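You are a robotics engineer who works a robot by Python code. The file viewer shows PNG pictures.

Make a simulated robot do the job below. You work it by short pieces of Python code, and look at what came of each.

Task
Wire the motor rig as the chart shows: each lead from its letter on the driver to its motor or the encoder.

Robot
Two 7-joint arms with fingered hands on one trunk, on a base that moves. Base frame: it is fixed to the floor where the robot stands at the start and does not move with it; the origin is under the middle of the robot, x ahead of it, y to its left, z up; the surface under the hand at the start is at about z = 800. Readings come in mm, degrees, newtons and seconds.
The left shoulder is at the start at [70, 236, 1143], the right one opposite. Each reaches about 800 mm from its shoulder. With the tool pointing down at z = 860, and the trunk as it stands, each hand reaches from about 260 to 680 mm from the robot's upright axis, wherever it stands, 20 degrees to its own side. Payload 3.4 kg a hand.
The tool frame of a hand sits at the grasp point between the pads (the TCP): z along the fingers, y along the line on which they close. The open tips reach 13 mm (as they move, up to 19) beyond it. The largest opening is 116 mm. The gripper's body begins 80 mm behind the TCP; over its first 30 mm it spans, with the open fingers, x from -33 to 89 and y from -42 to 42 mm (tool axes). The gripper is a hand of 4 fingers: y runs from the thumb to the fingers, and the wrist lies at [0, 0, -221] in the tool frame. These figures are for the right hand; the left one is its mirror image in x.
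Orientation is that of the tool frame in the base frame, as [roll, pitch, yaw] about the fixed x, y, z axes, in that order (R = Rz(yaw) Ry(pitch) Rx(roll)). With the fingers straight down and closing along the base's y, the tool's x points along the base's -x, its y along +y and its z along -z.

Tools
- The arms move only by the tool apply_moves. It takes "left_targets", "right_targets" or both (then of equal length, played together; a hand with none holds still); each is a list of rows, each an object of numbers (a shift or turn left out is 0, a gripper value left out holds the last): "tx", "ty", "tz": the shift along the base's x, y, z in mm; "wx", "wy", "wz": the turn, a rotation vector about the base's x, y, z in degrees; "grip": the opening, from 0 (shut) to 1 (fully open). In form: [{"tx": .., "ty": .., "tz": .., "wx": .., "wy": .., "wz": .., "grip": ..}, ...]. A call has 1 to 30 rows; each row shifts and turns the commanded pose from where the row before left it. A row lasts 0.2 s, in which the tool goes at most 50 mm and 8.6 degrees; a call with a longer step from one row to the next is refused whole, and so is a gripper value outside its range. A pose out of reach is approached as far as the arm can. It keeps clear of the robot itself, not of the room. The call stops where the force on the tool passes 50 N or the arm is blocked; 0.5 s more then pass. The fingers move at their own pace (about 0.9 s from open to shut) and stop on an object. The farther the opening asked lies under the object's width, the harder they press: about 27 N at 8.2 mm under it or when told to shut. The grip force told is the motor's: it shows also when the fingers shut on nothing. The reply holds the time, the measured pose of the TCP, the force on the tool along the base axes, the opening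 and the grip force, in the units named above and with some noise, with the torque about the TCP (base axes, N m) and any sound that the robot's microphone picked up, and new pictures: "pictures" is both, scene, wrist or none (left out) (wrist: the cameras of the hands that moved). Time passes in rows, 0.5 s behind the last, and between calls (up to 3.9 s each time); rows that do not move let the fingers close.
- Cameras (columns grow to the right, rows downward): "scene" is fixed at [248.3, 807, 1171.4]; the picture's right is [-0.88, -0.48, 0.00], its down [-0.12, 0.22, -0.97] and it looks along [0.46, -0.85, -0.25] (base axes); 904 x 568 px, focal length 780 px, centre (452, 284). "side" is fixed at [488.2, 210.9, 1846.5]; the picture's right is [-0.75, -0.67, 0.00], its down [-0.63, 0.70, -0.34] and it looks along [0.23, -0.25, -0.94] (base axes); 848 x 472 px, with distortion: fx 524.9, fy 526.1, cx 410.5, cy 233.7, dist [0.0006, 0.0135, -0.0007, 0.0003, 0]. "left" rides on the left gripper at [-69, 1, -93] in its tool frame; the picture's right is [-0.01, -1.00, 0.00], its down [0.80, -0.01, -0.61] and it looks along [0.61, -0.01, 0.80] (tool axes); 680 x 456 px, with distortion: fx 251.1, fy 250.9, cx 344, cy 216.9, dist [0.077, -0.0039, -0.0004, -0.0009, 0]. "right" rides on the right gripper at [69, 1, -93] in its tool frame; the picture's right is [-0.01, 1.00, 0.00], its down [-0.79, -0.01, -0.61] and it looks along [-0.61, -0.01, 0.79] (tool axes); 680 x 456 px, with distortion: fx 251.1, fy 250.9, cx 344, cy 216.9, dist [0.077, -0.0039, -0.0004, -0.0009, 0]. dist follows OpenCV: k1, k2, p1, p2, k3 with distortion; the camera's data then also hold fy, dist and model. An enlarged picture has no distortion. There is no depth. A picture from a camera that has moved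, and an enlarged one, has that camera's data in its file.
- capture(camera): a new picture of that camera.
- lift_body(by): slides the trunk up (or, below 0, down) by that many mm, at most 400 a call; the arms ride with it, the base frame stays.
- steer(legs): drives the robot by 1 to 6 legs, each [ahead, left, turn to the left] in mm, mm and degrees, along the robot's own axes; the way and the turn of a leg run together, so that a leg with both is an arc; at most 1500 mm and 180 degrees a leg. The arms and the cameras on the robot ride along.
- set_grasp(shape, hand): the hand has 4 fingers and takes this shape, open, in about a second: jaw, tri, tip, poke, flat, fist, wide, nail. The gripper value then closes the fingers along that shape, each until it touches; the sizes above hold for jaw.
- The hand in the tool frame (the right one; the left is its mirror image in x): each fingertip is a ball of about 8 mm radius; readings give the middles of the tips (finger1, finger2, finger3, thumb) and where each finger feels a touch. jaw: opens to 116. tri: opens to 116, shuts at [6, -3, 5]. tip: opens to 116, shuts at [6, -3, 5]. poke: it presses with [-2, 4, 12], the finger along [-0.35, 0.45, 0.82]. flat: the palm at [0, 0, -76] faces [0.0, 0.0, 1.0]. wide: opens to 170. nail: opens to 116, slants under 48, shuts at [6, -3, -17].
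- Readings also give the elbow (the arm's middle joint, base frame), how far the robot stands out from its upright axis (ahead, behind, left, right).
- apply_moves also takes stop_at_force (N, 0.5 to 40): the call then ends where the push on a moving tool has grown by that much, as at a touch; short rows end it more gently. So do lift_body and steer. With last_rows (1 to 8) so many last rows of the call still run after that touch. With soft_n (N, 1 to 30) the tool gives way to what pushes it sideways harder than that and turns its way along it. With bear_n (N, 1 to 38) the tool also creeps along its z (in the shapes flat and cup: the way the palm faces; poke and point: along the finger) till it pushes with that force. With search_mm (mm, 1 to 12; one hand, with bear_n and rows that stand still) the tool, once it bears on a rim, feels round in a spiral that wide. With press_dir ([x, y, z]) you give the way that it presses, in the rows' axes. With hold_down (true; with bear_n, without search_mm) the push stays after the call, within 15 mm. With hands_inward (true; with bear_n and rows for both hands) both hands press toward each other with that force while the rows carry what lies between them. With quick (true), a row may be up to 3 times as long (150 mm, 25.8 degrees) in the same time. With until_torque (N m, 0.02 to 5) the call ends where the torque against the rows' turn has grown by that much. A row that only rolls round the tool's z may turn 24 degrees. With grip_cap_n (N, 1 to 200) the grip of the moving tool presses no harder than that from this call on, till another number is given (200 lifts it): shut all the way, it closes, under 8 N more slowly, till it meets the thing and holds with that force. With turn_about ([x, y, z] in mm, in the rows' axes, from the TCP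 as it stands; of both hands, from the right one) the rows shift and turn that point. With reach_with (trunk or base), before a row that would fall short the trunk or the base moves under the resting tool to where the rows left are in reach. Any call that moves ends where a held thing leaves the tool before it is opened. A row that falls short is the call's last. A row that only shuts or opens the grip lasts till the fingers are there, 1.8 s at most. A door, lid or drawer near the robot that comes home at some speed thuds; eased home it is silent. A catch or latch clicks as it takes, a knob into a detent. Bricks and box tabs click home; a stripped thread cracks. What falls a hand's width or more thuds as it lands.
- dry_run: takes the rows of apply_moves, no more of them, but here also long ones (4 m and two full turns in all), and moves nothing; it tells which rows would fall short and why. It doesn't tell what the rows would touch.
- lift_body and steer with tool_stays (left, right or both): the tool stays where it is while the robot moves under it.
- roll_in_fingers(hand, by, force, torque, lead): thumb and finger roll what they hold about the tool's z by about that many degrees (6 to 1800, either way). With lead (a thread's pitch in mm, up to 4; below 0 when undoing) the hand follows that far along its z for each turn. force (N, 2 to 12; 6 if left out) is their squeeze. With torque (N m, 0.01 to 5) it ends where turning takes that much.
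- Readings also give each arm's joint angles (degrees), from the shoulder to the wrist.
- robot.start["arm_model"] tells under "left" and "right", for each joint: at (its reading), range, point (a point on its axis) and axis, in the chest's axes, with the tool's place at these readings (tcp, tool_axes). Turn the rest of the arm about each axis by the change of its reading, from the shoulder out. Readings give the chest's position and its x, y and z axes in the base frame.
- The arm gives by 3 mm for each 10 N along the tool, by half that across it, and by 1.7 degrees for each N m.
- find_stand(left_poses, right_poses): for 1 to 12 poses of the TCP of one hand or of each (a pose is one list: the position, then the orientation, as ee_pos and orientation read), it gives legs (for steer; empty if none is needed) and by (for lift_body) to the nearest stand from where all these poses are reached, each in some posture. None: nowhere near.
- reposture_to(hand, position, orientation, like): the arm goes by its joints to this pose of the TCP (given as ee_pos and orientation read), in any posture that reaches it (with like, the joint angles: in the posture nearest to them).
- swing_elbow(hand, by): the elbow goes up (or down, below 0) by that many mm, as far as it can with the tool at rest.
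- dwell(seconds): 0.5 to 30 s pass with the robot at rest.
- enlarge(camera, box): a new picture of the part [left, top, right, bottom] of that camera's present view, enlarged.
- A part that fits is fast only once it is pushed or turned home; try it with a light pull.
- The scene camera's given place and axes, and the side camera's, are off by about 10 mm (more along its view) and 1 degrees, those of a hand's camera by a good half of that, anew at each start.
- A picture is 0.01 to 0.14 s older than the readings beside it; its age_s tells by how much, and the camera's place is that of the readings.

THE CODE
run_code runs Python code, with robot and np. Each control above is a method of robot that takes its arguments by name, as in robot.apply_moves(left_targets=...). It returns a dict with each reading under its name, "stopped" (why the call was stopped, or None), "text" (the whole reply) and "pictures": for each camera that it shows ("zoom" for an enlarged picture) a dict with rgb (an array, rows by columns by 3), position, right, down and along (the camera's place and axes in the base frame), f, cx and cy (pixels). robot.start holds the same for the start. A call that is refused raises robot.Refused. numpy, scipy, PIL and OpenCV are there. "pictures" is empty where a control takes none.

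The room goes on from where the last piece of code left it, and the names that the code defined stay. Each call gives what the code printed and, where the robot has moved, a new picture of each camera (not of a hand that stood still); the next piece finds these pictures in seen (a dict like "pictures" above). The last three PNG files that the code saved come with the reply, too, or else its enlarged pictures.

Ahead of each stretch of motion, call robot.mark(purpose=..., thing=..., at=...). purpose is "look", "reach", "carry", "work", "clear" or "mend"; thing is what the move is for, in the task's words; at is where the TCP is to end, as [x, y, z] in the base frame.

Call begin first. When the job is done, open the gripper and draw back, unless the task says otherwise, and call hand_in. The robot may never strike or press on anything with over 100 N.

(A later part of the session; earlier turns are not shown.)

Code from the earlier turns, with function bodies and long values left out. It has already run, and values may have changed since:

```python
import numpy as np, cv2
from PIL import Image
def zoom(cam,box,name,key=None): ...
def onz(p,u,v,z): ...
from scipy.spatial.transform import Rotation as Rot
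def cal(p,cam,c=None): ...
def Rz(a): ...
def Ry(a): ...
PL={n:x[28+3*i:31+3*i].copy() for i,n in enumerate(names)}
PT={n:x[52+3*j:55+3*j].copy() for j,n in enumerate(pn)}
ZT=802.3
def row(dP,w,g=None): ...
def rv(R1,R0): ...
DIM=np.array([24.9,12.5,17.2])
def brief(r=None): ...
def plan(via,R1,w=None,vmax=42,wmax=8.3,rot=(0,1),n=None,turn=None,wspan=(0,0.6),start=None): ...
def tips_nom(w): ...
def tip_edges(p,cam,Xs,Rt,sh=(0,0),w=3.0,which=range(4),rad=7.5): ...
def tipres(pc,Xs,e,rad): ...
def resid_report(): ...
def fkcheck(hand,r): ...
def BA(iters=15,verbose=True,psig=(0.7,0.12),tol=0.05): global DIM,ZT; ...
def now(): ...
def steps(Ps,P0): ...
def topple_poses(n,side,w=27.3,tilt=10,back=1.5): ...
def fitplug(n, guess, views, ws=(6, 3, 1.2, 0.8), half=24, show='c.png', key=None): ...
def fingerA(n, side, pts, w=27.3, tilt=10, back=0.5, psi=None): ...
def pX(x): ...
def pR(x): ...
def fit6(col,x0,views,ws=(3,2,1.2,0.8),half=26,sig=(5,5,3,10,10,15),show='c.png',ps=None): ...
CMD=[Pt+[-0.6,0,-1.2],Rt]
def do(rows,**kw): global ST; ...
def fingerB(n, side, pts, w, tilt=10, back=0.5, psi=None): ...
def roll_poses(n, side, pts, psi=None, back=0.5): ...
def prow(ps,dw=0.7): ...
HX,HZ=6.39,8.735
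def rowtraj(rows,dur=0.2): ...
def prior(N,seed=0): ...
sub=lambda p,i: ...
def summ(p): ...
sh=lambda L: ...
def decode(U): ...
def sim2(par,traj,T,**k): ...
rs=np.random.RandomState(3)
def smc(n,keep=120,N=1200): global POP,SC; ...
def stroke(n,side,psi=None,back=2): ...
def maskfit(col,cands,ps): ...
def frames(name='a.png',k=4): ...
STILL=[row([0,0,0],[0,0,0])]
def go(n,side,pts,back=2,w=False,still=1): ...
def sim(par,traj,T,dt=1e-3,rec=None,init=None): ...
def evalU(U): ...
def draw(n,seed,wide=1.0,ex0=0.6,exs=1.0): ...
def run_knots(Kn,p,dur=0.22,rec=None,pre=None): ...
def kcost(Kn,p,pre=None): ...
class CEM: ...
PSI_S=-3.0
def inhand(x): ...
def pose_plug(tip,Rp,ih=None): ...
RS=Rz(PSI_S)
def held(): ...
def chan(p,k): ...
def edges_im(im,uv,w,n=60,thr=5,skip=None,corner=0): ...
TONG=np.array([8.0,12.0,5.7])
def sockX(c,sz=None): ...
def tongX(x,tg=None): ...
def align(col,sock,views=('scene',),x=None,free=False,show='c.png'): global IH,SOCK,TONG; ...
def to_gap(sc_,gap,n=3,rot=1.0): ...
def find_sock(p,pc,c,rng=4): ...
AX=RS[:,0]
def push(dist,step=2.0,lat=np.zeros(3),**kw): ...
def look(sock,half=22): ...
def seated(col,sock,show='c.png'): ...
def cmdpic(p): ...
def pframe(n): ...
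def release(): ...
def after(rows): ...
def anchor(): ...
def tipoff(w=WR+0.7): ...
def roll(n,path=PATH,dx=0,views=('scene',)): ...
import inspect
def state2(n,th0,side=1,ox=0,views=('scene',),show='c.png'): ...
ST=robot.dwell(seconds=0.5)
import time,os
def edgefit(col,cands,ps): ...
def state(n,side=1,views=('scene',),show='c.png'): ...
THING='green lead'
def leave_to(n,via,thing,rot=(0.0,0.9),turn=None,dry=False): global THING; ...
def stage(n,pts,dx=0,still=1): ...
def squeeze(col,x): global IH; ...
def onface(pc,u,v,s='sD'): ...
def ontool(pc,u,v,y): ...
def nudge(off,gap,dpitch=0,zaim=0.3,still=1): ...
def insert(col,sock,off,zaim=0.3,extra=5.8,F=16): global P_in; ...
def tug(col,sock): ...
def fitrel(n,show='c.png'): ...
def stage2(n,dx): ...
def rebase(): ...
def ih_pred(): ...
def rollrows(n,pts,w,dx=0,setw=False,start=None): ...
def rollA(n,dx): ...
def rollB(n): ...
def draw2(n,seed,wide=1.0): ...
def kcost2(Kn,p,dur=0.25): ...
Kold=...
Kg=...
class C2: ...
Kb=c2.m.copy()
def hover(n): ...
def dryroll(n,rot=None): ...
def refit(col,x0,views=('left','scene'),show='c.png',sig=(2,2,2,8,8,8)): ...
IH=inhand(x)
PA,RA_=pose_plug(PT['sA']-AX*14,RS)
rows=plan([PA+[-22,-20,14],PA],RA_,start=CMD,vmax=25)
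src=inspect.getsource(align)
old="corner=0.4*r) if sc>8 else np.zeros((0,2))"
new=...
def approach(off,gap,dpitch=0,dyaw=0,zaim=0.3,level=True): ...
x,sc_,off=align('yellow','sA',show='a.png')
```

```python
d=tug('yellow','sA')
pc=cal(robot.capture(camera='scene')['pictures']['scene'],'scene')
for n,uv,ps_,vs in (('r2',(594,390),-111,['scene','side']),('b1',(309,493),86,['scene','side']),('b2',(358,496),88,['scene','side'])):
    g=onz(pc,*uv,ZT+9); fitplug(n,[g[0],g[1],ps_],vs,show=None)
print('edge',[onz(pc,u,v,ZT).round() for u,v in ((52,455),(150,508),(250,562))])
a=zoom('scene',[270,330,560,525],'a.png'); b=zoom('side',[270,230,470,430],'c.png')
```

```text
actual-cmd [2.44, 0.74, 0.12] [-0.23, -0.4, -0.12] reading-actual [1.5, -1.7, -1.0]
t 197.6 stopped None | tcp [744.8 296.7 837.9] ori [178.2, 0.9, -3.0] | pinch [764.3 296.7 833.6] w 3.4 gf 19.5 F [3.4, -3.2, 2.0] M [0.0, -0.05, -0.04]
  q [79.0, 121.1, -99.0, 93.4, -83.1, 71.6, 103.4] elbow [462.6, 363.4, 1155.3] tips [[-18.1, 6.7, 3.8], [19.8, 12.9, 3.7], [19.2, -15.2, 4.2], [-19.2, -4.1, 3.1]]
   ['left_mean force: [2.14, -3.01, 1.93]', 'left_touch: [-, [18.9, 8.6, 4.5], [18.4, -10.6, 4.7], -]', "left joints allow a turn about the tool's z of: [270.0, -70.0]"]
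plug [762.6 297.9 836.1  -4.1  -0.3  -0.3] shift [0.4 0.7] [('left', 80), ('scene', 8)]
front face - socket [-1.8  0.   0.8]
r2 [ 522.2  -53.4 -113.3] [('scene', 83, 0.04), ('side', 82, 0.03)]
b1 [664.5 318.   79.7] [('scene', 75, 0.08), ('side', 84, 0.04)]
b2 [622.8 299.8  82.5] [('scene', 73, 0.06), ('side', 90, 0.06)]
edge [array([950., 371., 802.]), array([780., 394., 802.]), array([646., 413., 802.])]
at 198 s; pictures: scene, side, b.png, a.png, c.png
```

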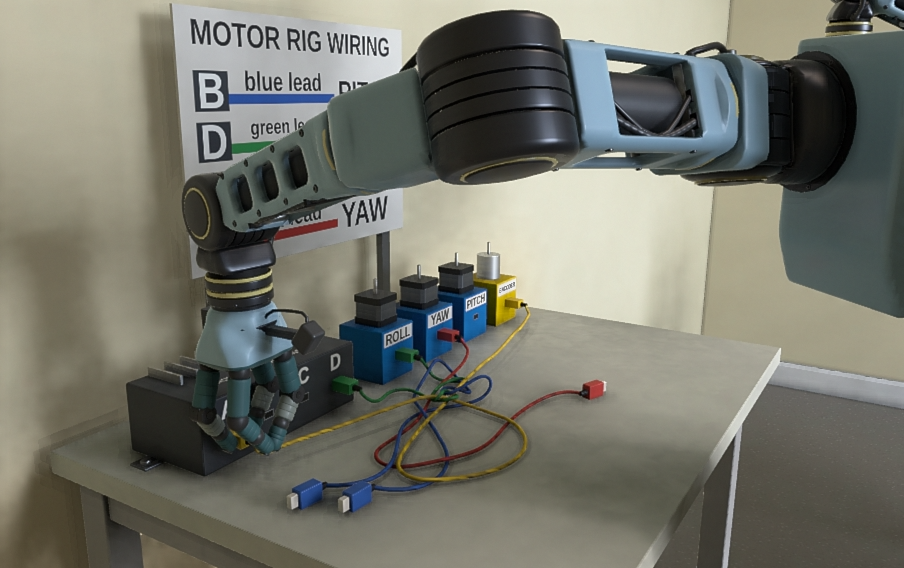

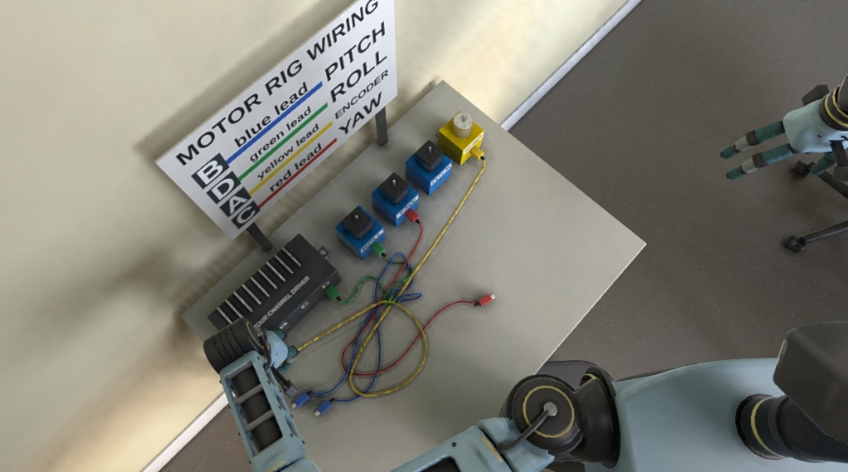

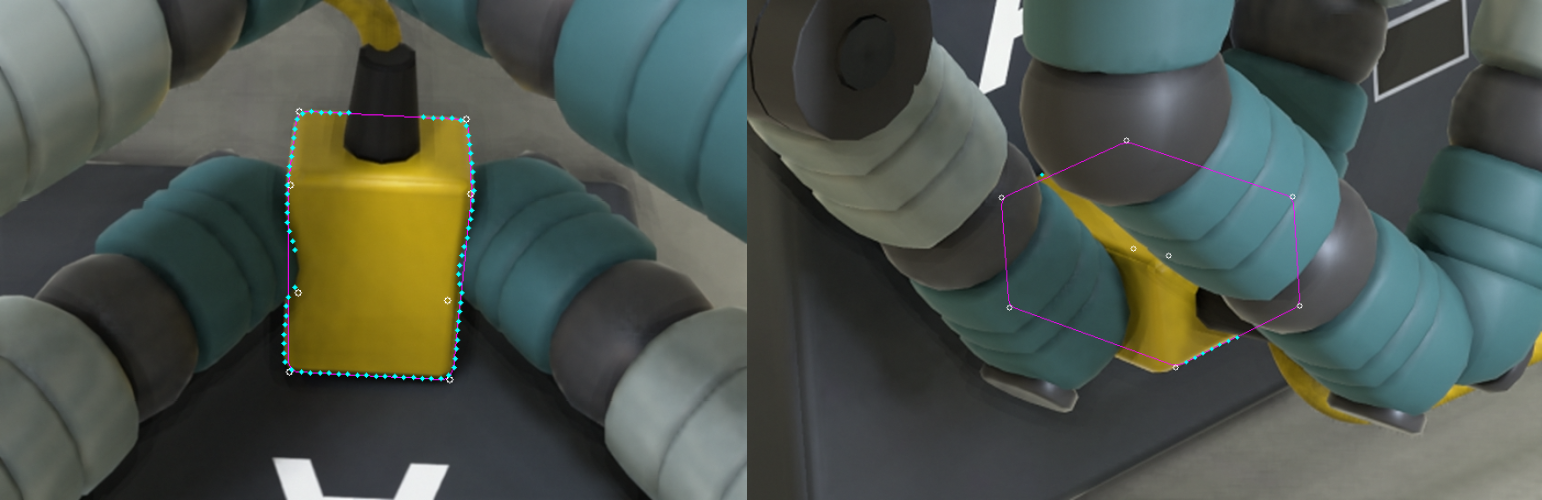

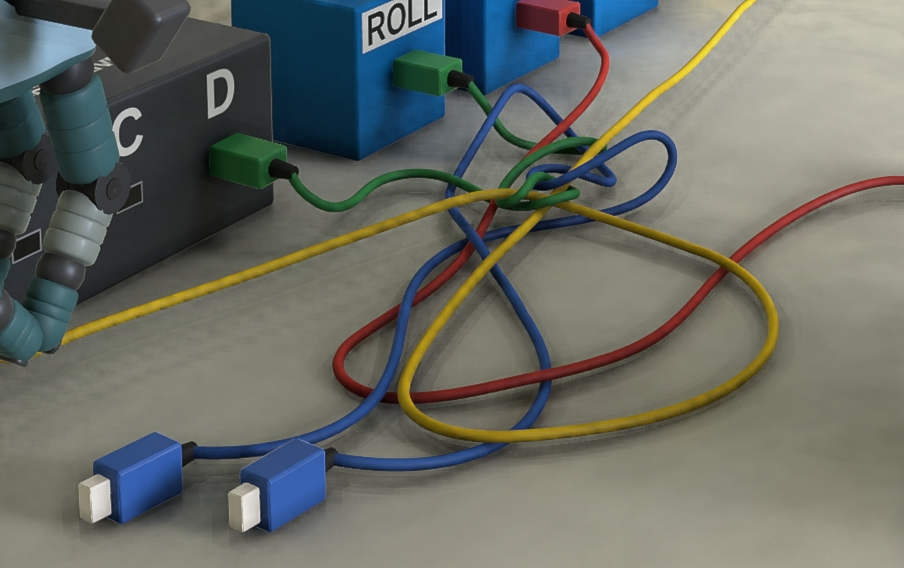

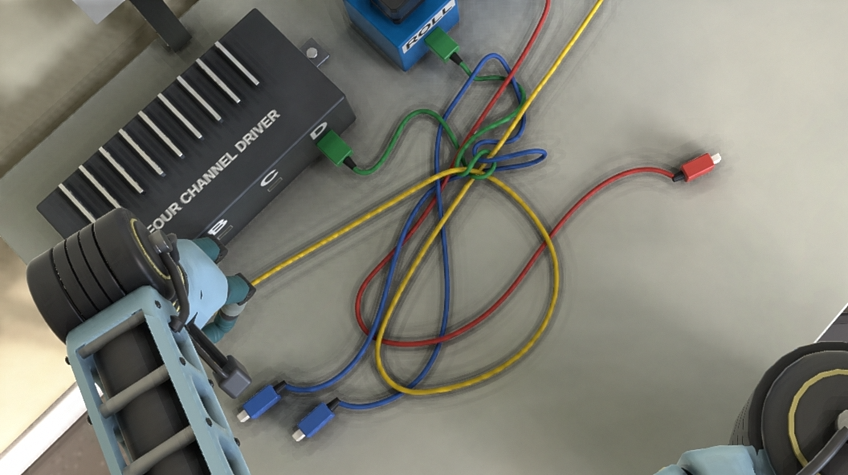

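```python
def sim3(par,A,dur=0.2,dt=1e-3,rec=()):
    # A: (rows,5,N) commanded x,z,rho,w,squeeze
    f=np.float32; g=lambda k:np.asarray(par[k],f); N=len(par['mu_f']); A=np.asarray(A,f)
    m=f(4e-5); I=m*55; W=f(0.1); k1=g('T1'); t0=np.radians(g('th0')); s0=np.sin(t0); tt=np.linspace(0,1.57,40)[:,None]; k2=(g('T2')/((np.sin(tt)-s0)*np.cos(tt)).max(0)).astype(f); kp=g('kp'); rc=f(0.7)
    x=np.full(N,-HX,f); z=np.full(N,HZ,f); th=np.zeros(N,f); vx=np.zeros(N,f); vz=vx.copy(); om=vx.copy(); NS=3
    d=np.zeros((2,2,N),f); h=np.zeros((2,N),f); sp=np.zeros((2,NS,N),f); st=np.zeros((4,N),f); sn=np.zeros((2,N),f); it=np.zeros((2,N),f)
    c11=g('c11'); c22=g('c22'); c12=-g('cc')*np.sqrt(c11*c22); det=c11*c22-c12**2; K00,K01,K11=c22/det,-c12/det,c11/det
    b=g('b')+f(dt); D00,D01,D11=b*K00+f(.008),b*K01,b*K11+f(.008); det=D00*D11-D01**2; D00,D01,D11=D11/det,-D01/det,D00/det
    sg=np.array([1,-1],f)[:,None]; nail=(np.arange(NS)>=1)[None,:,None]; o_=g('off')
    So=np.stack([o_*.57,g('nx'),g('nx')+5.5]).astype(f)[None]; Su=np.stack([o_*.82,0.8-g('nd'),4.6-g('nd')]).astype(f)[None]
    mu=np.where(nail,g('mu_n'),g('mu_f')).astype(f); kk=np.where(nail,g('kn'),kp).astype(f)
    rad=(np.where(nail,0.8,g('r'))+rc).astype(f); mut=g('mu_t'); dec=np.exp(-dt/g('tau')).astype(f); ex,ez,ca,ki,im,lf=g('ex'),g('ez'),g('ca'),g('ki'),g('im'),g('lf')
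    cx=np.array([1,-1,-1,1],f)[:,None]*(HX-rc); cz=np.array([-1,-1,1,1],f)[:,None]*(HZ-rc); prev=None; out={}; fmax=np.zeros(N,f); ns=int(round(dur/dt)); Ft=np.zeros(N,f)
    for i in range((len(A)-1)*ns):
        k=i//ns; Ax,Az,rho,w,sq=A[k]+(A[k+1]-A[k])*f((i%ns+1)/ns); rho=rho*f(np.pi/180); cr,sr=np.cos(rho),np.sin(rho)
        bx=Ax+ex+h[0]+np.stack([0*w,-(w+16)*cr]); bz=Az+ez+h[1]+np.stack([0*w,-(w+16)*sr])
        lo=sg[:,None]*(So+d[:,0][:,None]); up=Su+d[:,1][:,None]
        px=bx[:,None]+lo*cr-up*sr; pz=bz[:,None]+lo*sr+up*cr
        if prev is None: prev=(px,pz,rho)
        ux=(px-prev[0])/f(dt); uz=(pz-prev[1])/f(dt); wb=(rho-prev[2])/f(dt); prev=(px,pz,rho)
        c,s=np.cos(th),np.sin(th); rx=px-x; rz=pz-z; lx=rx*c-rz*s; lz=rx*s+rz*c
        qx=np.abs(lx)-f(HX-rc); qz=np.abs(lz)-f(HZ-rc); ox=np.maximum(qx,0); oz=np.maximum(qz,0); do_=np.sqrt(ox*ox+oz*oz); ins=do_<1e-5
        dist=np.where(ins,np.maximum(qx,qz),do_); nx=np.where(ins,qx>qz,ox/(do_+f(1e-6)))*np.sign(lx); nz=np.where(ins,qx<=qz,oz/(do_+f(1e-6)))*np.sign(lz)
        Nx=nx*c+nz*s; Nz=-nx*s+nz*c; pen=np.maximum(rad-dist,0); arm=dist-rc+pen*f(0.5)
        ex_=rx-Nx*arm; ez_=rz-Nz*arm; Vx=vx+om*ez_; Vz=vz-om*ex_
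        fn=np.maximum(kk*pen*(1+f(0.004)*(Vx*Nx+Vz*Nz)/(pen+f(0.5))),0)
        vt=(ux+wb*Nz*arm-Vx)*Nz-(uz-wb*Nx*arm-Vz)*Nx
        sp=np.clip(sp*dec+vt*f(dt*4),-mu*fn,mu*fn)
        fx=-fn*Nx+sp*Nz; fz=-fn*Nz-sp*Nx
        Fx=fx.sum((0,1)); Fz=fz.sum((0,1))-W; M=(ez_*fx-ex_*fz).sum((0,1))
        tx=cx*c+cz*s; tz=-cx*s+cz*c-rc; pt=np.maximum(-(z+tz),0); ft=np.maximum(f(8)*pt-np.where(pt>0,f(0.004)*(vz-om*tx),0),0)
        st=np.clip(st-(vx+om*tz)*f(dt*5),-mut*ft,mut*ft); Fs=ft.sum(0); Ft+=(Fs-Ft)*f(0.03)
        Fx=Fx+st.sum(0)-f(0.002)*(x+f(HX)); Fz=Fz+Fs; M=M+(tz*st-tx*ft).sum(0)-k1*th-np.minimum(k2*np.maximum(s-s0,0),lf*(Ft+f(0.7)))*c
        vx=(vx+Fx/m*f(dt))*f(0.96); vz=(vz+Fz/m*f(dt))*f(0.96); om=(om+M/I*f(dt))*f(0.96); x=x+vx*f(dt); z=z+vz*f(dt); th=th+om*f(dt)
        gx=-fx.sum(1); gz=-fz.sum(1); nt=np.maximum(-(pz[:,1:].min(1)-f(0.8)),0)*g('kn')
        sn=np.clip(sn-ux[:,1]*f(dt*3),-mut*nt,mut*nt); gx=gx+sn; gz=gz+nt
        it=np.clip(it+ki*d[:,0]*f(dt)/c11,-im,im)
        Go=sg*(gx*cr+gz*sr)-sq-it; Gu=-gx*sr+gz*cr
        ro=Go-(K00*d[:,0]+K01*d[:,1]); ru=Gu-(K01*d[:,0]+K11*d[:,1])
        d[:,0]+=f(dt)*(D00*ro+D01*ru); d[:,1]+=f(dt)*(D01*ro+D11*ru)
        GX,GZ=gx.sum(0),gz.sum(0); h[0]+=(GX*f(0.25)-h[0])*f(dt/0.06); h[1]+=(GZ*ca-h[1])*f(dt/0.06); fmax=np.maximum(fmax,GZ)
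        if (i+1)%ns==0 and k+1 in rec:
            cxs=bx+sg*d[:,0]*cr-d[:,1]*sr; czs=bz+sg*d[:,0]*sr+d[:,1]*cr; Ox=x+HX*c-HZ*s; Oz=z-HX*s-HZ*c
            out[k+1]=dict(O=Ox,z=z.copy(),th=np.degrees(th),Fx=GX,Fz=GZ,dA=d[0,0].copy(),u=-(cxs[0]-Ox)*c+(czs[0]-Oz)*s,Az=czs[0],Bz=czs[1],fmax=fmax.copy())
    return out
def trial(*items):
    R=[]; ob={}; w=10.5
    for q in items:
        if isinstance(q,int): R+=[R[-1]]*q
        elif isinstance(q,dict): ob[len(R)-1]=q
        else:
            if len(q)>3: w=q[3]
            R.append((*q[:3],w,0))
    return R,ob
TR={
'g1':trial((-3.5,29,3.6),(-3.5,26.5,3.6),(-3.5,22,3.6),(-.3,20.3,7),1,dict(th=0,u=5.1,Fz=9.2,Fx=-1.3,dA=-3.2),2,(2,20,8),(4,19.3,9.5),2,dict(th=35,dA=5,Fz=4.7,w=.5),8,dict(th=16,u=2.8,Fz=3,dA=0,w=.5),(5.3,17.5,10),(6.8,15.5,10),3,dict(th=42,O=0,u=5,Fz=7.6,dA=3.5),2,(8.3,13.2,12.5),(11,12.2,12.5),2,dict(th=72,O=-8.6,u=6,Fz=2.8)),
'g2':trial((-2.75,29,3.6),(-2.75,26.5,3.6),(-2.75,22,3.6),(.45,20.3,7),(3.25,19,10),(5.35,17.2,10),2,dict(th=41,O=0,u=8.1,Fz=9.8,Fx=1.9,dA=3.2),3,(7.25,15.3,10),(9.05,13.2,12.5),(11.75,12.2,12.5),2,dict(th=56,O=-2.7,u=4.9,Fz=7.8,dA=1.3),2,(14.75,10.3,9.5),2,dict(th=55,O=-2.4,Fz=11.1,dA=-.9),2,(15.3,10.8,11,14.5),2,dict(th=73,O=-6.6,u=5.3,Fz=2.8)),
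'r1b':trial((-4.1,29,3.6),(-4.1,26.5,3.6),(-4.1,22,3.6),2,dict(th=0,u=3.2,Fz=6.3),3,(-.9,20,7),(2.1,18.5,10),(4.4,16.8,10),2,dict(th=8,O=-3.4,dA=4.7,Fz=0,w=1.5)),
'r1c':trial((-3.6,29,3.6),(-3.6,27.5,3.6),(-3.6,24.5,3.6),(-3.6,22,3.6),2,dict(th=0,u=5.7,Fz=5.5),2,(-.5,20.2,7),(2,18.5,9),3,dict(th=28,u=7.8,Fz=10.6,Fx=1.4,dA=2.3),1,(3.7,16.6,11),(5.5,15.7,12),3,dict(th=31,u=7.6,Fz=13.6,Fx=2.8,dA=0),(9.7,15.5,10.5,14.5),(13.6,14.3,9.6),2,dict(th=58,O=-4,u=2.8,Fz=.7),4,(13.3,12.2,7),(13.2,10.3,4.7),2,dict(th=76,O=-10.9,u=3.7)),
'y2a':trial((-4.4,29,3.6),(-4.4,27.5,3.6),(-4.4,24.5,3.6),(-4.4,22,3.6),(-1,20,7),(1.5,17.5,9.5),(4,15,11.5),(5.5,13.3,12.5),2,dict(th=0,O=0.9,dA=11,w=1.5)),
'y2b':trial((-2.6,29,21,11.2),(-2.6,25.5,21),(-2.6,22.5,21),(-2.6,19.1,21),(1.4,18.2,18.7),2,dict(th=4,u=2.4,Fz=7.1,Fx=-1.1,dA=-1.4),2,(3.5,18.7,17.8),(5.6,18.1,16.8),(7.3,17,15.2),2,dict(th=37,O=-4.1,u=-.8,Fz=3.9,dA=2.2,w=1.5)),
'y1':trial((-3.5,29,3.6),(-3.5,26.5,3.6),(-3.5,22,3.6),2,dict(th=0,u=3.5,Fz=6,Fx=1.4),1,(-.3,20.3,7),2,dict(th=34,u=7.5,Fz=6.3,Fx=1.9,dA=4),1,(2.5,19,10),2,dict(th=33,u=7.5,Fz=7.6,Fx=2.3,dA=2),1,(3.8,16.3,9.5),(5,13.8,9),(6.7,11.5,7.5),2,dict(th=43,Fz=18),1,(11.5,12.2,11),2,dict(th=59),1,(14.5,10,7),2,dict(th=76),1,(17,7.5,2),2,dict(th=86))}
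B3=dict(T1=(1,12,1),kp=(1.2,5,1),kn=(2,7,1),c11=(.7,4,1),c22=(.05,.5,1),cc=(.1,.93,0),mu_f=(.4,1.4,0),mu_n=(.3,1.2,0),mu_t=(.3,.9,0),r=(6.5,8,0),off=(0,2.5,0),nd=(8.8,10.8,0),nx=(0,2.2,0),tau=(.15,15,1),ca=(.33,.6,0),ki=(.05,6,1),im=(.2,8,1),b=(.02,.25,1),lf=(3,20,1),th0=(12,40,0))
G3=list(B3)
for L_ in ('g','r','y1','y2'): B3['T2'+L_]=(3,90,1)
B3['th0y2']=(0,15,0)
for t in TR: B3['ex'+t]=(-3,1.8,0); B3['ez'+t]=(-1.6,1.2,0)
K3=list(B3)
def dec(U): return {k:(np.exp(np.log(B3[k][0])+U[:,j]*np.log(B3[k][1]/B3[k][0])) if B3[k][2] else B3[k][0]+U[:,j]*(B3[k][1]-B3[k][0])) for j,k in enumerate(K3)}
SG3=dict(th=4,O=1.2,u=1.1,Fz=1.3,Fx=.9,dA=1.4)
def ev(U,show=False):
    p=dec(U); N=len(U); parts={}
    for grp in (('g1','r1c','y1','g2'),('r1b','y2a','y2b')):
        n=max(len(TR[t][0]) for t in grp); A=np.concatenate([np.repeat(np.array(TR[t][0]+[TR[t][0][-1]]*(n-len(TR[t][0])))[:,:,None],N,2) for t in grp],2)
        pp={k:np.tile(p[k],len(grp)) for k in G3}; L=lambda t:t[0] if t[0]!='y' else t[:2]
        pp['T2']=np.concatenate([p['T2'+L(t)] for t in grp]); pp['th0']=np.concatenate([p['th0y2' if L(t)=='y2' else 'th0'] for t in grp])
        for k in('ex','ez'): pp[k]=np.concatenate([p[k+t] for t in grp])
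        o=sim3(pp,A,rec=set(sum([list(TR[t][1]) for t in grp],[])))
        for j,t in enumerate(grp):
            sc=np.zeros(N)
            for k,q in TR[t][1].items():
                sc+=q.get('w',1)*sum(np.log1p(((o[k][v][j*N:(j+1)*N]-q[v])/SG3[v])**2)*(1 if v in('th','O') else .6) for v in q if v!='w')
                if show: print(t,k,{v:(q[v],round(float(np.median(o[k][v][j*N:(j+1)*N])),1)) for v in q if v!='w'})
            parts[t]=np.nan_to_num(sc,nan=99)
    return parts
t0=time.time(); U3=rs.rand(600,len(K3)); PS3=ev(U3); print(time.time()-t0,np.sort(sum(PS3.values()))[:5])
```

```text
20.70854425430298 [103.4 108.7 109.5 110.2 111. ]
at 198 s; pictures: none, as the robot has not moved
```

```python
S3_=sum(PS3.values())
def evo(T,keep=80,N=600):
    global U3,S3_
    t0=time.time()
    while time.time()-t0<T:
        i=np.argsort(S3_)[:keep]; E=U3[i]; ES=S3_[i]; pick=lambda pw=1:E[(rs.rand(N)**pw*keep).astype(int)]
        U=pick(2); V=U+0.55*(pick()-pick())+0.3*(pick(3)-U)+0.015*rs.randn(N,len(K3)); U=np.where(rs.rand(N,len(K3))<rs.uniform(0.15,0.9,(N,1)),V,U); U=1-abs(1-abs(U))
        U3=np.vstack([E,U]); S3_=np.r_[ES,sum(ev(U).values())]
    print(np.sort(S3_)[[0,10,70]].round(1))
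evo(120)
```

```text
[81.8 82.5 83.3]
at 198 s; pictures: none, as the robot has not moved
```

```python
evo(120)
```

```text
[75.3 75.6 76.1]
at 198 s; pictures: none, as the robot has not moved
```

```python
evo(120)
```

```text
[73.3 74.  74.3]
at 198 s; pictures: none, as the robot has not moved
```

```python
evo(120)
```

```text
[72.3 72.6 73. ]
at 198 s; pictures: none, as the robot has not moved
```

```python
evo(100); i=np.argsort(S3_)[:40]; summ(dec(U3[i])); _=ev(U3[i[:15]],show=True)
```

```text
[72.3 72.3 72.6]
{'T1': [4.63, 4.85, 4.85], 'kp': [4.52, 4.77, 4.84], 'kn': [5.3, 5.31, 5.5], 'c11': [1.86, 1.9, 1.91], 'c22': [0.27, 0.28, 0.28], 'cc': [0.81, 0.81, 0.82], 'mu_f': [0.6, 0.61, 0.62], 'mu_n': [0.58, 0.59, 0.61], 'mu_t': [0.37, 0.37, 0.37], 'r': [6.98, 7.02, 7.07], 'off': [0.25, 0.27, 0.3], 'nd': [10.09, 10.1, 10.14], 'nx': [1.67, 1.7, 1.73], 'tau': [0.34, 0.35, 0.35], 'ca': [0.52, 0.52, 0.53], 'ki': [0.16, 0.19, 0.19], 'im': [0.25, 0.25, 0.27], 'b': [0.04, 0.04, 0.04], 'lf': [3.59, 3.59, 3.65], 'th0': [37.49, 37.58, 37.8], 'T2g': [24.03, 24.95, 26.19], 'T2r': [44.62, 46.14, 49.7], 'T2y1': [66.3, 68.51, 71.69], 'T2y2': [3.06, 3.39, 3.49], 'th0y2': [0.32, 0.43, 0.45], 'exg1': [-1.56, -1.56, -1.54], 'ezg1': [-0.72, -0.68, -0.66], 'exg2': [0.83, 0.9, 0.99], 'ezg2': [-0.91, -0.87, -0.81], 'exr1b': [0.21, 0.34, 0.4], 'ezr1b': [-0.22, -0.17, -0.1], 'exr1c': [-1.69, -1.69, -1.61], 'ezr1c': [-0.54, -0.46, -0.4], 'exy2a': [-1.81, -1.73, -1.66], 'ezy2a': [0.85, 0.92, 0.94], 'exy2b': [-2.54, -2.54, -2.52], 'ezy2b': [-0.57, -0.53, -0.47], 'exy1': [0.48, 0.48, 0.59], 'ezy1': [0.09, 0.16, 0.23]}
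g1 4 {'th': (0, 3.9), 'u': (5.1, 6.2), 'Fz': (9.2, 8.0), 'Fx': (-1.3, 0.1), 'dA': (-3.2, -2.5)}
g1 10 {'th': (35, 33.9), 'dA': (5, 1.9), 'Fz': (4.7, 7.9)}
g1 18 {'th': (16, 14.8), 'u': (2.8, 4.8), 'Fz': (3, 6.1), 'dA': (0, -1.2)}
g1 23 {'th': (42, 38.5), 'O': (0, -0.7), 'u': (5, 5.1), 'Fz': (7.6, 8.3), 'dA': (3.5, 3.3)}
g1 29 {'th': (72, 72.8), 'O': (-8.6, -7.9), 'u': (6, 8.3), 'Fz': (2.8, 6.3)}
r1c 5 {'th': (0, 0.1), 'u': (5.7, 6.1), 'Fz': (5.5, 6.5)}
r1c 12 {'th': (28, 28.5), 'u': (7.8, 9.4), 'Fz': (10.6, 9.6), 'Fx': (1.4, 2.1), 'dA': (2.3, 1.7)}
r1c 18 {'th': (31, 31.6), 'u': (7.6, 6.7), 'Fz': (13.6, 9.7), 'Fx': (2.8, 1.6), 'dA': (0, 1.5)}
r1c 22 {'th': (58, 57.8), 'O': (-4, -4.7), 'u': (2.8, 3.4), 'Fz': (0.7, 2.5)}
r1c 30 {'th': (76, 71.4), 'O': (-10.9, -7.2), 'u': (3.7, 4.0)}
y1 4 {'th': (0, 1.5), 'u': (3.5, 3.9), 'Fz': (6, 5.8), 'Fx': (1.4, 1.1)}
y1 8 {'th': (34, 25.1), 'u': (7.5, 7.5), 'Fz': (6.3, 6.4), 'Fx': (1.9, 2.3), 'dA': (4, 2.2)}
y1 12 {'th': (33, 32.5), 'u': (7.5, 8.0), 'Fz': (7.6, 6.6), 'Fx': (2.3, 2.0), 'dA': (2, 1.9)}
y1 18 {'th': (43, 42.4), 'Fz': (18, 10.4)}
y1 22 {'th': (59, 68.7)}
y1 26 {'th': (76, 76.6)}
y1 30 {'th': (86, 83.4)}
g2 7 {'th': (41, 39.3), 'O': (0, -1.1), 'u': (8.1, 4.8), 'Fz': (9.8, 6.2), 'Fx': (1.9, 2.3), 'dA': (3.2, 2.8)}
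g2 15 {'th': (56, 56.2), 'O': (-2.7, -2.8), 'u': (4.9, 3.8), 'Fz': (7.8, 7.7), 'dA': (1.3, 2.6)}
g2 20 {'th': (55, 70.6), 'O': (-2.4, -2.4), 'Fz': (11.1, 7.4), 'dA': (-0.9, 3.2)}
g2 25 {'th': (73, 71.0), 'O': (-6.6, -2.9), 'u': (5.3, 5.8), 'Fz': (2.8, 6.8)}
r1b 4 {'th': (0, 1.0), 'u': (3.2, 4.6), 'Fz': (6.3, 6.1)}
r1b 12 {'th': (8, 37.9), 'O': (-3.4, -0.5), 'dA': (4.7, 2.0), 'Fz': (0, 8.2)}
y2a 9 {'th': (0, 40.0), 'O': (0.9, -0.6), 'dA': (11, 3.1)}
y2b 6 {'th': (4, 4.6), 'u': (2.4, 3.1), 'Fz': (7.1, 7.1), 'Fx': (-1.1, -0.5), 'dA': (-1.4, -0.7)}
y2b 13 {'th': (37, 37.3), 'O': (-4.1, -1.6), 'u': (-0.8, 4.4), 'Fz': (3.9, 5.9), 'dA': (2.2, 3.4)}
at 198 s; pictures: none, as the robot has not moved
```

```python
FIT=dec(U3[np.argsort(S3_)[:1]])
def draw3(n,seed,wide=1.0):
    r=np.random.RandomState(seed); lu=lambda a,b:np.exp(r.uniform(np.log(a),np.log(b),n)); u=lambda a,b:r.uniform(a,b,n)
    p=dict(T1=u(3,8),kp=u(2.5,5),kn=u(4,6),c11=lu(1.3,3.2),c22=u(.12,.3),cc=u(.55,.88),mu_f=u(.5,.85),mu_n=u(.45,.75),mu_t=r.permutation(np.linspace(.22,.52,n)),r=u(6.9,7.5),off=u(0,.9),nd=u(9.5,10.2),nx=u(1,1.8),tau=lu(.25,3),ca=u(.42,.56),ki=lu(.1,3),im=lu(.2,3),b=lu(.03,.1),lf=u(3,6),th0=u(10,38),T2=lu(10,70))
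    p['ex']=-0.4+wide*r.permutation(np.linspace(-1.7,1.7,n)); p['ez']=-0.3+wide*r.permutation(np.linspace(-1,1,n)); return p
def run3(Kn,p,rec=None,hold=None):
    P,n=len(Kn),len(p['mu_f']); first=Kn[:,:1].copy(); first[:,:,1]=28; mid=first.copy(); mid[:,:,1]=23.5; last=Kn[:,-1:]; lift=last.copy(); lift[:,:,1]+=8
    A=np.concatenate([first,mid,Kn,last,last,last,lift,lift],1); sq=np.zeros(A.shape[:2]+(1,)); sq[:,-3:]=9; A=np.repeat(np.concatenate([A,sq],2),n,0).transpose(1,2,0)
    o=sim3({k:np.tile(v,P) for k,v in p.items()},A,rec=rec or {len(A)-1}); return [{k:v.reshape(P,n) for k,v in o[j].items()} for j in sorted(o)]
def cost3(Kn,p):
    o=run3(Kn,p)[-1]; al=90-o['th']-Kn[:,-1,2][:,None]; off=(o['Az']+o['Bz'])/2-o['z']
    c=np.minimum((abs(al)/22)**1.5,3)+np.minimum(np.maximum(abs(off)-2.5,0)/2,1.5)+np.maximum(o['fmax']-9,0)/12
    return np.nan_to_num(c,nan=4).mean(1)+(np.diff(Kn,2,axis=1)**2*[1/150,1/150,1/700,1/200]).sum((1,2))/5,al,off,o
def rep3(K):
    c,al,off,o=cost3(np.array(K,float)[None],draw3(300,999,1.2)); print(c.round(2),np.array(K).round(1).tolist(),'\n alpha',np.percentile(al,[0,5,25,50,75,90,95,100]).round(),'off',np.percentile(off,[5,50,95]).round(1),'fmax',np.percentile(o['fmax'],[10,50,90]).round(1),'ok',round(((abs(al)<22)&(abs(off)<4.5)).mean(),2))
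class C3(C2):
    def step(s,pop=100,n=24):
        z=rs.randn(pop,*s.m.shape); z=0.6*z+0.8*np.cumsum(rs.randn(pop,*s.m.shape),1)/np.sqrt(np.arange(1,len(s.m)+1))[:,None]
        Kn=s.m+z*s.sd; Kn[:,:,3]+=rs.randn(pop,1)*s.sw; Kn[:,:,2]=np.clip(Kn[:,:,2],0,s.rmax); Kn[0]=s.m; s.it+=1
        c,al,off,o=cost3(Kn,draw3(n,s.it+50)); i=np.argsort(c)[:14]; w=np.log(15/np.arange(1,15)); w/=w.sum()
        new=np.tensordot(w,Kn[i],1); s.sd=np.maximum(0.8*s.sd+0.2*np.sqrt(np.tensordot(w,(Kn[i]-s.m)**2,1)),[.3,.25,.8,0])*[1,1,1,0]; s.sw*=0.93; s.m=new
        return round(float(c[0]),2)
K2=np.array([[-3.5,19.5,22,16],[0.5,18.8,21,16],[4.5,17.8,19,16],[7.5,15.8,16,16],[9,13,12,16],[9.5,10,9,16],[9.5,7.5,6,16]])
for K in (Kb,K2,Kg,Kold): rep3(K)
c3=C3(K2); c3.rmax=28; t0=time.time(); out=[]
while time.time()-t0<100: out.append(c3.step())
print(out); rep3(c3.m)
```

```text
[0.3] [[-1.9, 19.1, 20.9, 11.2], [2.1, 18.2, 18.7, 11.2], [5.9, 17.4, 16.8, 11.2], [8.8, 15.4, 13.2, 11.2], [10.2, 12.8, 9.0, 11.2], [11.1, 9.2, 5.6, 11.2], [12.1, 5.4, 3.6, 11.2]] 
 alpha [ 0.  3.  4.  5.  7.  8. 10. 89.] off [1.1 2.1 3. ] fmax [ 8.9 10.8 12.8] ok 0.99
[1.1] [[-3.5, 19.5, 22.0, 16.0], [0.5, 18.8, 21.0, 16.0], [4.5, 17.8, 19.0, 16.0], [7.5, 15.8, 16.0, 16.0], [9.0, 13.0, 12.0, 16.0], [9.5, 10.0, 9.0, 16.0], [9.5, 7.5, 6.0, 16.0]] 
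 alpha [ 6.  9. 12. 14. 19. 89. 90. 91.] off [0.5 1.1 1.8] fmax [ 6.7  8.4 10.9] ok 0.78
[1.5] [[-3.5, 22.0, 3.6, 10.5], [-0.3, 20.3, 7.0, 10.5], [2.5, 19.0, 10.0, 10.5], [4.6, 17.2, 10.0, 10.5], [6.5, 15.3, 10.0, 10.5], [8.3, 13.2, 12.0, 10.5], [13.8, 11.2, 11.5, 14.5]] 
 alpha [-10.   5.  12.  18.  27.  50.  85.  88.] off [2.1 2.8 7.6] fmax [ 7.3  9.2 11.9] ok 0.63
[1.5] [[-4.4, 22.0, 3.6, 10.5], [-0.9, 20.0, 7.0, 10.5], [1.6, 17.5, 9.5, 10.5], [4.0, 15.0, 11.5, 10.5], [5.5, 13.3, 12.5, 10.5], [9.7, 12.3, 12.0, 14.5], [13.3, 10.5, 10.5, 14.5]] 
 alpha [ 2.  8. 13. 19. 26. 85. 87. 90.] off [1.5 2.4 3.7] fmax [ 8.8 11.3 14. ] ok 0.62
[0.84, 0.71, 0.28, 0.32, 0.25, 0.23, 0.43, 0.21, 0.35, 0.25, 0.51, 0.33]
[0.2] [[-1.8, 20.8, 16.6, 12.3], [2.3, 19.0, 16.5, 12.3], [6.0, 17.6, 16.7, 12.3], [9.6, 16.2, 14.8, 12.3], [11.9, 13.4, 12.3, 12.3], [12.6, 10.1, 7.4, 12.3], [14.4, 7.0, 3.9, 12.3]] 
 alpha [ 1.  3.  5.  7.  8. 10. 11. 90.] off [1.2 2.  2.9] fmax [6.2 7.6 9.6] ok 1.0
at 198 s; pictures: none, as the robot has not moved
```

```python
import types
names=[k for k,v in globals().items() if isinstance(v,types.FunctionType)]
for cm in ('scene','side','left'):
    p=robot.capture(camera=cm)['pictures'][cm]
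    Image.fromarray(np.array(p['rgb']).astype(np.uint8)).save(f'{cm}.png')
```

```text
at 198 s; pictures: scene.png, side.png, left.png
```

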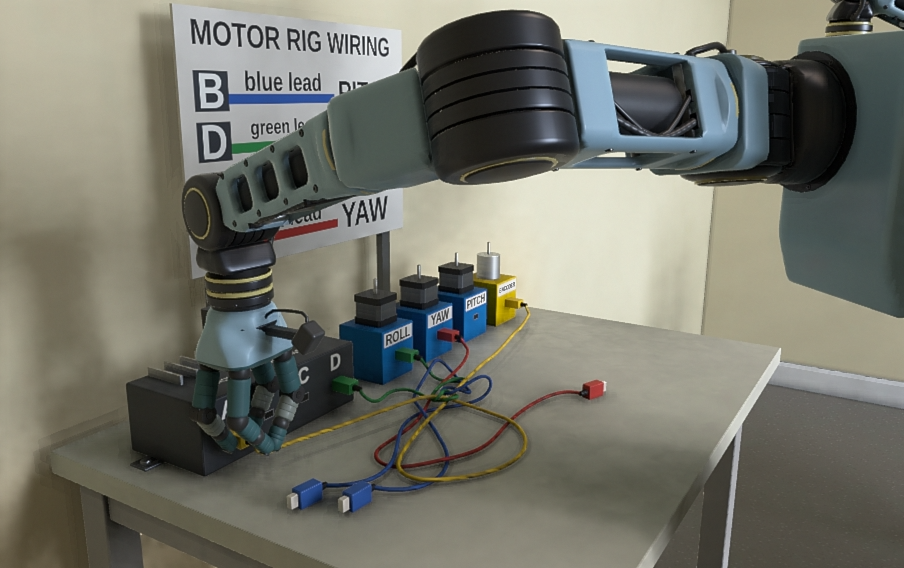

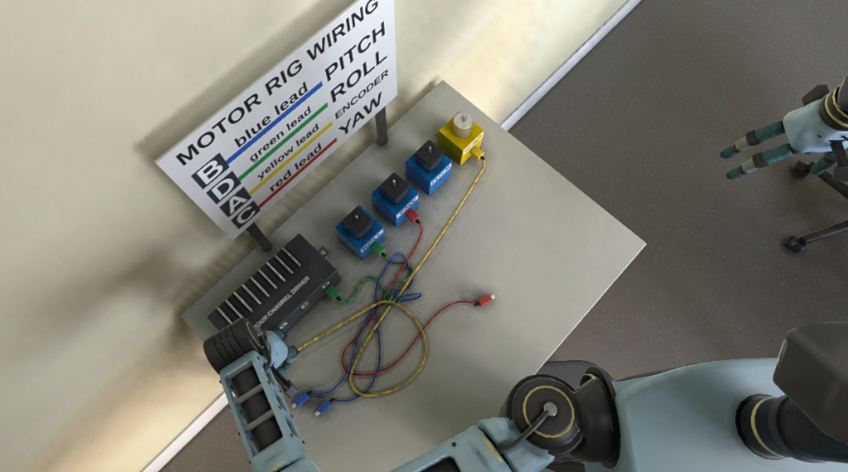

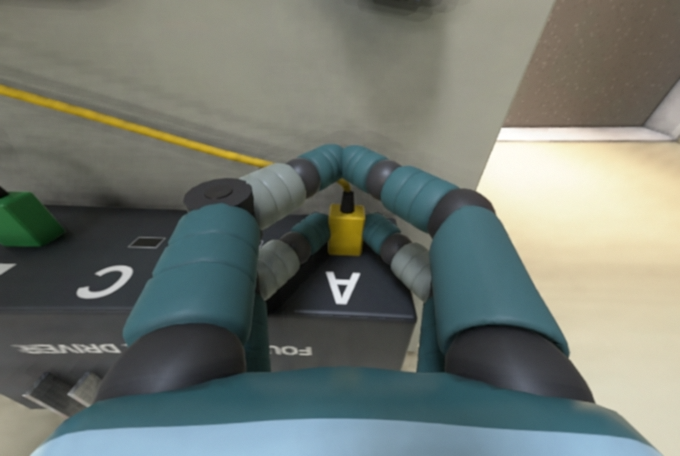

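```python
zoom('scene',[250,320,630,540],'a.png'); zoom('side',[270,200,510,430],'b.png')
for n in ('b1','b2'): dryroll(n)
print(ST['left_joint angles']); print(ST['text'])
for j in robot.start['arm_model']['left']['joints'] if 'joints' in robot.start['arm_model']['left'] else [robot.start['arm_model']['left']]: print(j)
```

```text
b1 every row is in reach
left fingertips at the last pose, as now bent (base frame): [[658.0, 279.0, 817.0], [670.0, 315.0, 809.0], [643.0, 319.0, 812.0], [648.0, 281.0, 819.0]]
b2 every row is in reach
left fingertips at the last pose, as now bent (base frame): [[618.0, 260.0, 817.0], [629.0, 297.0, 809.0], [601.0, 300.0, 812.0], [608.0, 262.0, 819.0]]
[79.0, 121.1, -99.0, 93.4, -83.1, 71.6, 103.4]
clock: 197.6
left_ee_pos: [744.8, 296.7, 837.9]
left_orientation: [178.2, 0.9, -3.0]
left_force: [3.4, -3.2, 2.0]
left_mean force: [2.14, -3.01, 1.93]
left_moment: [0.0, -0.05, -0.04]
left_width: 3.4
left_grip_force: 19.5
left_shape: jaw
left_fingertips: [[-18.1, 6.7, 3.8], [19.8, 12.9, 3.7], [19.2, -15.2, 4.2], [-19.2, -4.1, 3.1]]
left_touch: [-, [18.9, 8.6, 4.5], [18.4, -10.6, 4.7], -]
left_joint angles: [79.0, 121.1, -99.0, 93.4, -83.1, 71.6, 103.4]
left_elbow: [462.6, 363.4, 1155.3]
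right_ee_pos: [308.3, -453.4, 1092.6]
right_orientation: [179.9, -0.2, 134.3]
right_force: [0.4, -0.7, 0.7]
right_mean force: [0.08, -0.16, 0.16]
right_moment: [0.0, -0.02, 0.0]
right_width: 116.0
right_grip_force: 0.0
right_shape: jaw
right_fingertips: [[19.1, 66.2, 5.3], [-18.9, 65.6, 5.1], [-19.2, -66.0, 5.8], [19.6, -66.0, 4.1]]
right_joint angles: [98.2, 46.6, -67.8, 103.0, -77.0, 115.9, 150.6]
right_elbow: [38.4, -496.0, 1178.5]
left joints allow a turn about the tool's z of: [270.0, -70.0]
trunk travel left (down, up): [-647.0, 293.0]
robot x, y, heading: [143.6, -8.0, -45.7]
stands out: [482.0, 263.0, 703.0, 489.0]
chest position: [147.8, -10.1, 1137.3]
chest axes: [[0.6968, -0.7173, -0.0022], [0.7173, 0.6968, -0.0007], [0.002, -0.0011, 1.0]]
{'at': [94.27, 33.59, -67.22, 73.52, -93.94, 115.02, -50.25], 'range': [[-66.0, 170.0], [-23.0, 147.0], [-147.0, 147.0], [2.0, 144.0], [-164.0, 164.0], [-115.0, 115.0], [-172.0, 172.0]], 'point': [[66.4, 169.3, 0.3], [66.4, 236.2, 0.3], [134.5, 281.6, 5.6], [307.3, 365.5, 30.1], [393.6, 330.7, 69.9], [537.0, 211.1, 157.9], [537.3, 211.1, 102.9]], 'axis': [[0.0, -1.0, 0.0001], [-0.0776, 0.0001, 0.997], [-0.8305, -0.5533, -0.0646], [0.2852, -0.3227, -0.9025], [-0.6945, 0.5794, -0.4266], [0.6394, 0.7688, 0.0033], [-0.0053, 0.0001, 1.0]], 'slides': [False, False, False, False, False, False, False], 'tcp': [538.1, 211.1, -63.5], 'tool_axes': [[-1.0, 0.0, -0.0053], [0.0, 1.0, -0.0001], [0.0053, -0.0001, -1.0]]}
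at 198 s; pictures: scene, side, a.png, b.png
```

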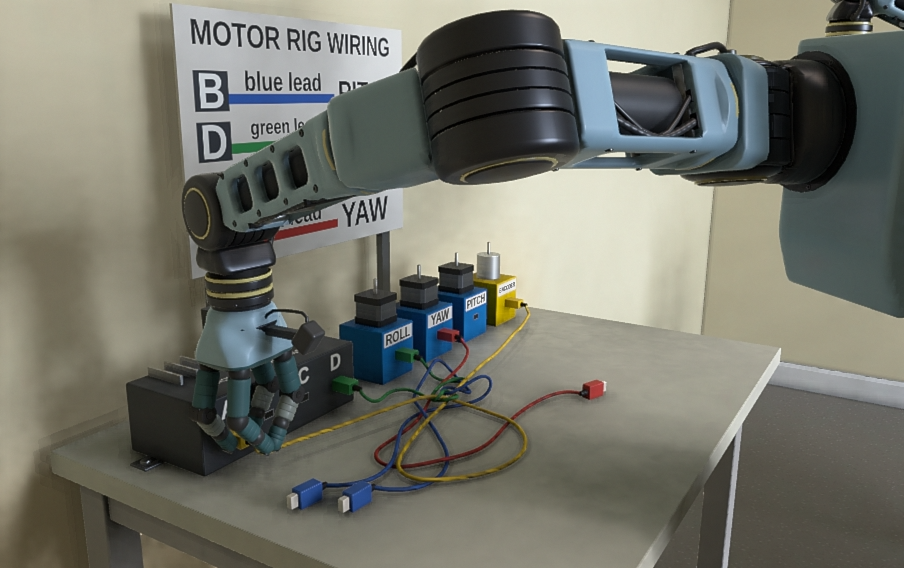

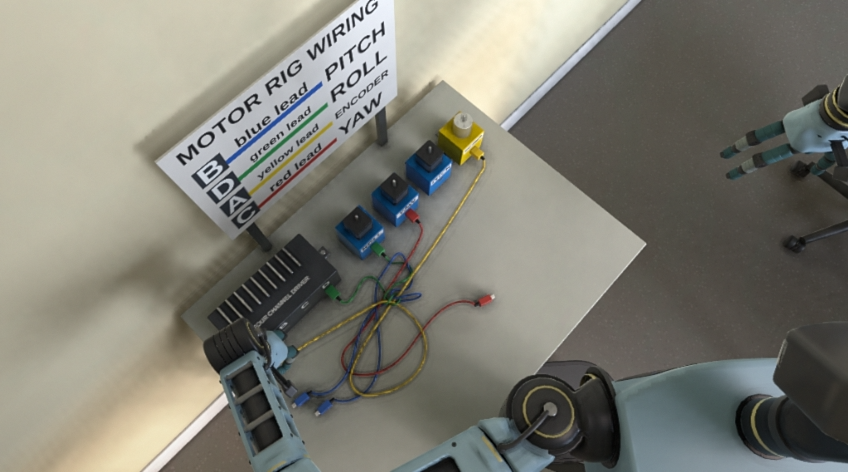

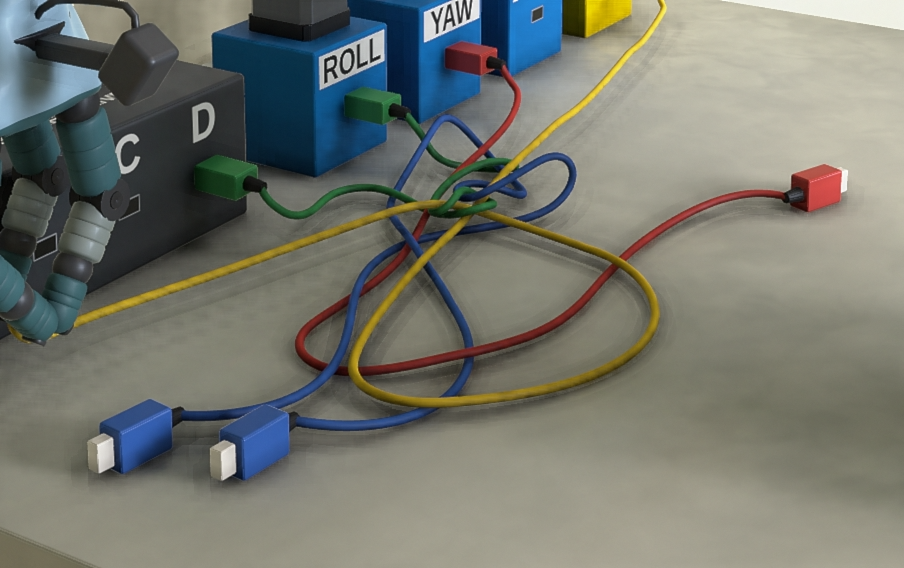

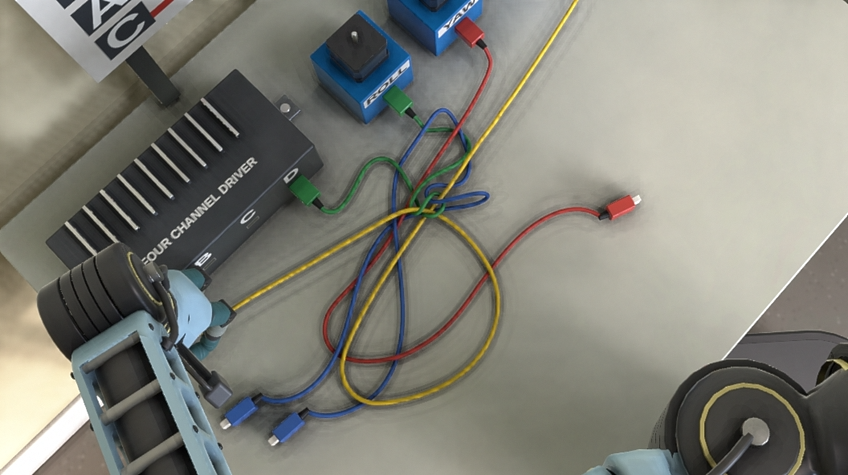

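```python
import linecache
print(c3.m.round(1).tolist())
WR=12.3; TLT=8; BACK=3.5
RP=[(-1.8,23.5,16.6),(-1.8,20.8,16.6),(2.3,19.0,16.5),(6.0,17.6,16.7),(9.6,16.2,14.8),(11.9,13.4,12.3),(12.6,10.1,7.4),(14.4,7.0,3.9)]
def hover(n): return roll_poses(n,1,[(-1.8,29.5,16.6,WR,TLT)],back=BACK)[0][:2]
rep3([[*p,WR] for p in RP[1:]])
fitplug('b1',PL['b1'],['scene','side'],show='a.png'); fitplug('b2',PL['b2'],['scene','side'],show=None)
print(hover('b1')[0]); dryroll('b1')
leave_to('b1',lambda S,P:[S+[-28,-3,8],P+[8,2,34]],'blue lead',rot=(0.12,0.88),dry=True)
```

```text
[[-1.8, 20.8, 16.6, 12.3], [2.3, 19.0, 16.5, 12.3], [6.0, 17.6, 16.7, 12.3], [9.6, 16.2, 14.8, 12.3], [11.9, 13.4, 12.3, 12.3], [12.6, 10.1, 7.4, 12.3], [14.4, 7.0, 3.9, 12.3]]
[0.2] [[-1.8, 20.8, 16.6, 12.3], [2.3, 19.0, 16.5, 12.3], [6.0, 17.6, 16.7, 12.3], [9.6, 16.2, 14.8, 12.3], [11.9, 13.4, 12.3, 12.3], [12.6, 10.1, 7.4, 12.3], [14.4, 7.0, 3.9, 12.3]] 
 alpha [ 1.  3.  5.  7.  8. 10. 11. 90.] off [1.2 2.  2.8] fmax [6.2 7.7 9.6] ok 0.99
b1 [664.5 318.1  79.7] [('scene', 75, 0.08), ('side', 85, 0.04)]
b2 [622.8 299.8  82.5] [('scene', 73, 0.05), ('side', 90, 0.07)]
[672.  294.7 834.4]
b1 every row is in reach
left fingertips at the last pose, as now bent (base frame): [[655.0, 279.0, 814.0], [668.0, 315.0, 808.0], [640.0, 320.0, 810.0], [645.0, 281.0, 816.0]]
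20 every row is in reach
left fingertips at the last pose, as now bent (base frame): [[675.0, 275.0, 831.0], [687.0, 311.0, 824.0], [661.0, 316.0, 832.0], [666.0, 277.0, 835.0]]
at 198 s; pictures: scene, side, a.png
```

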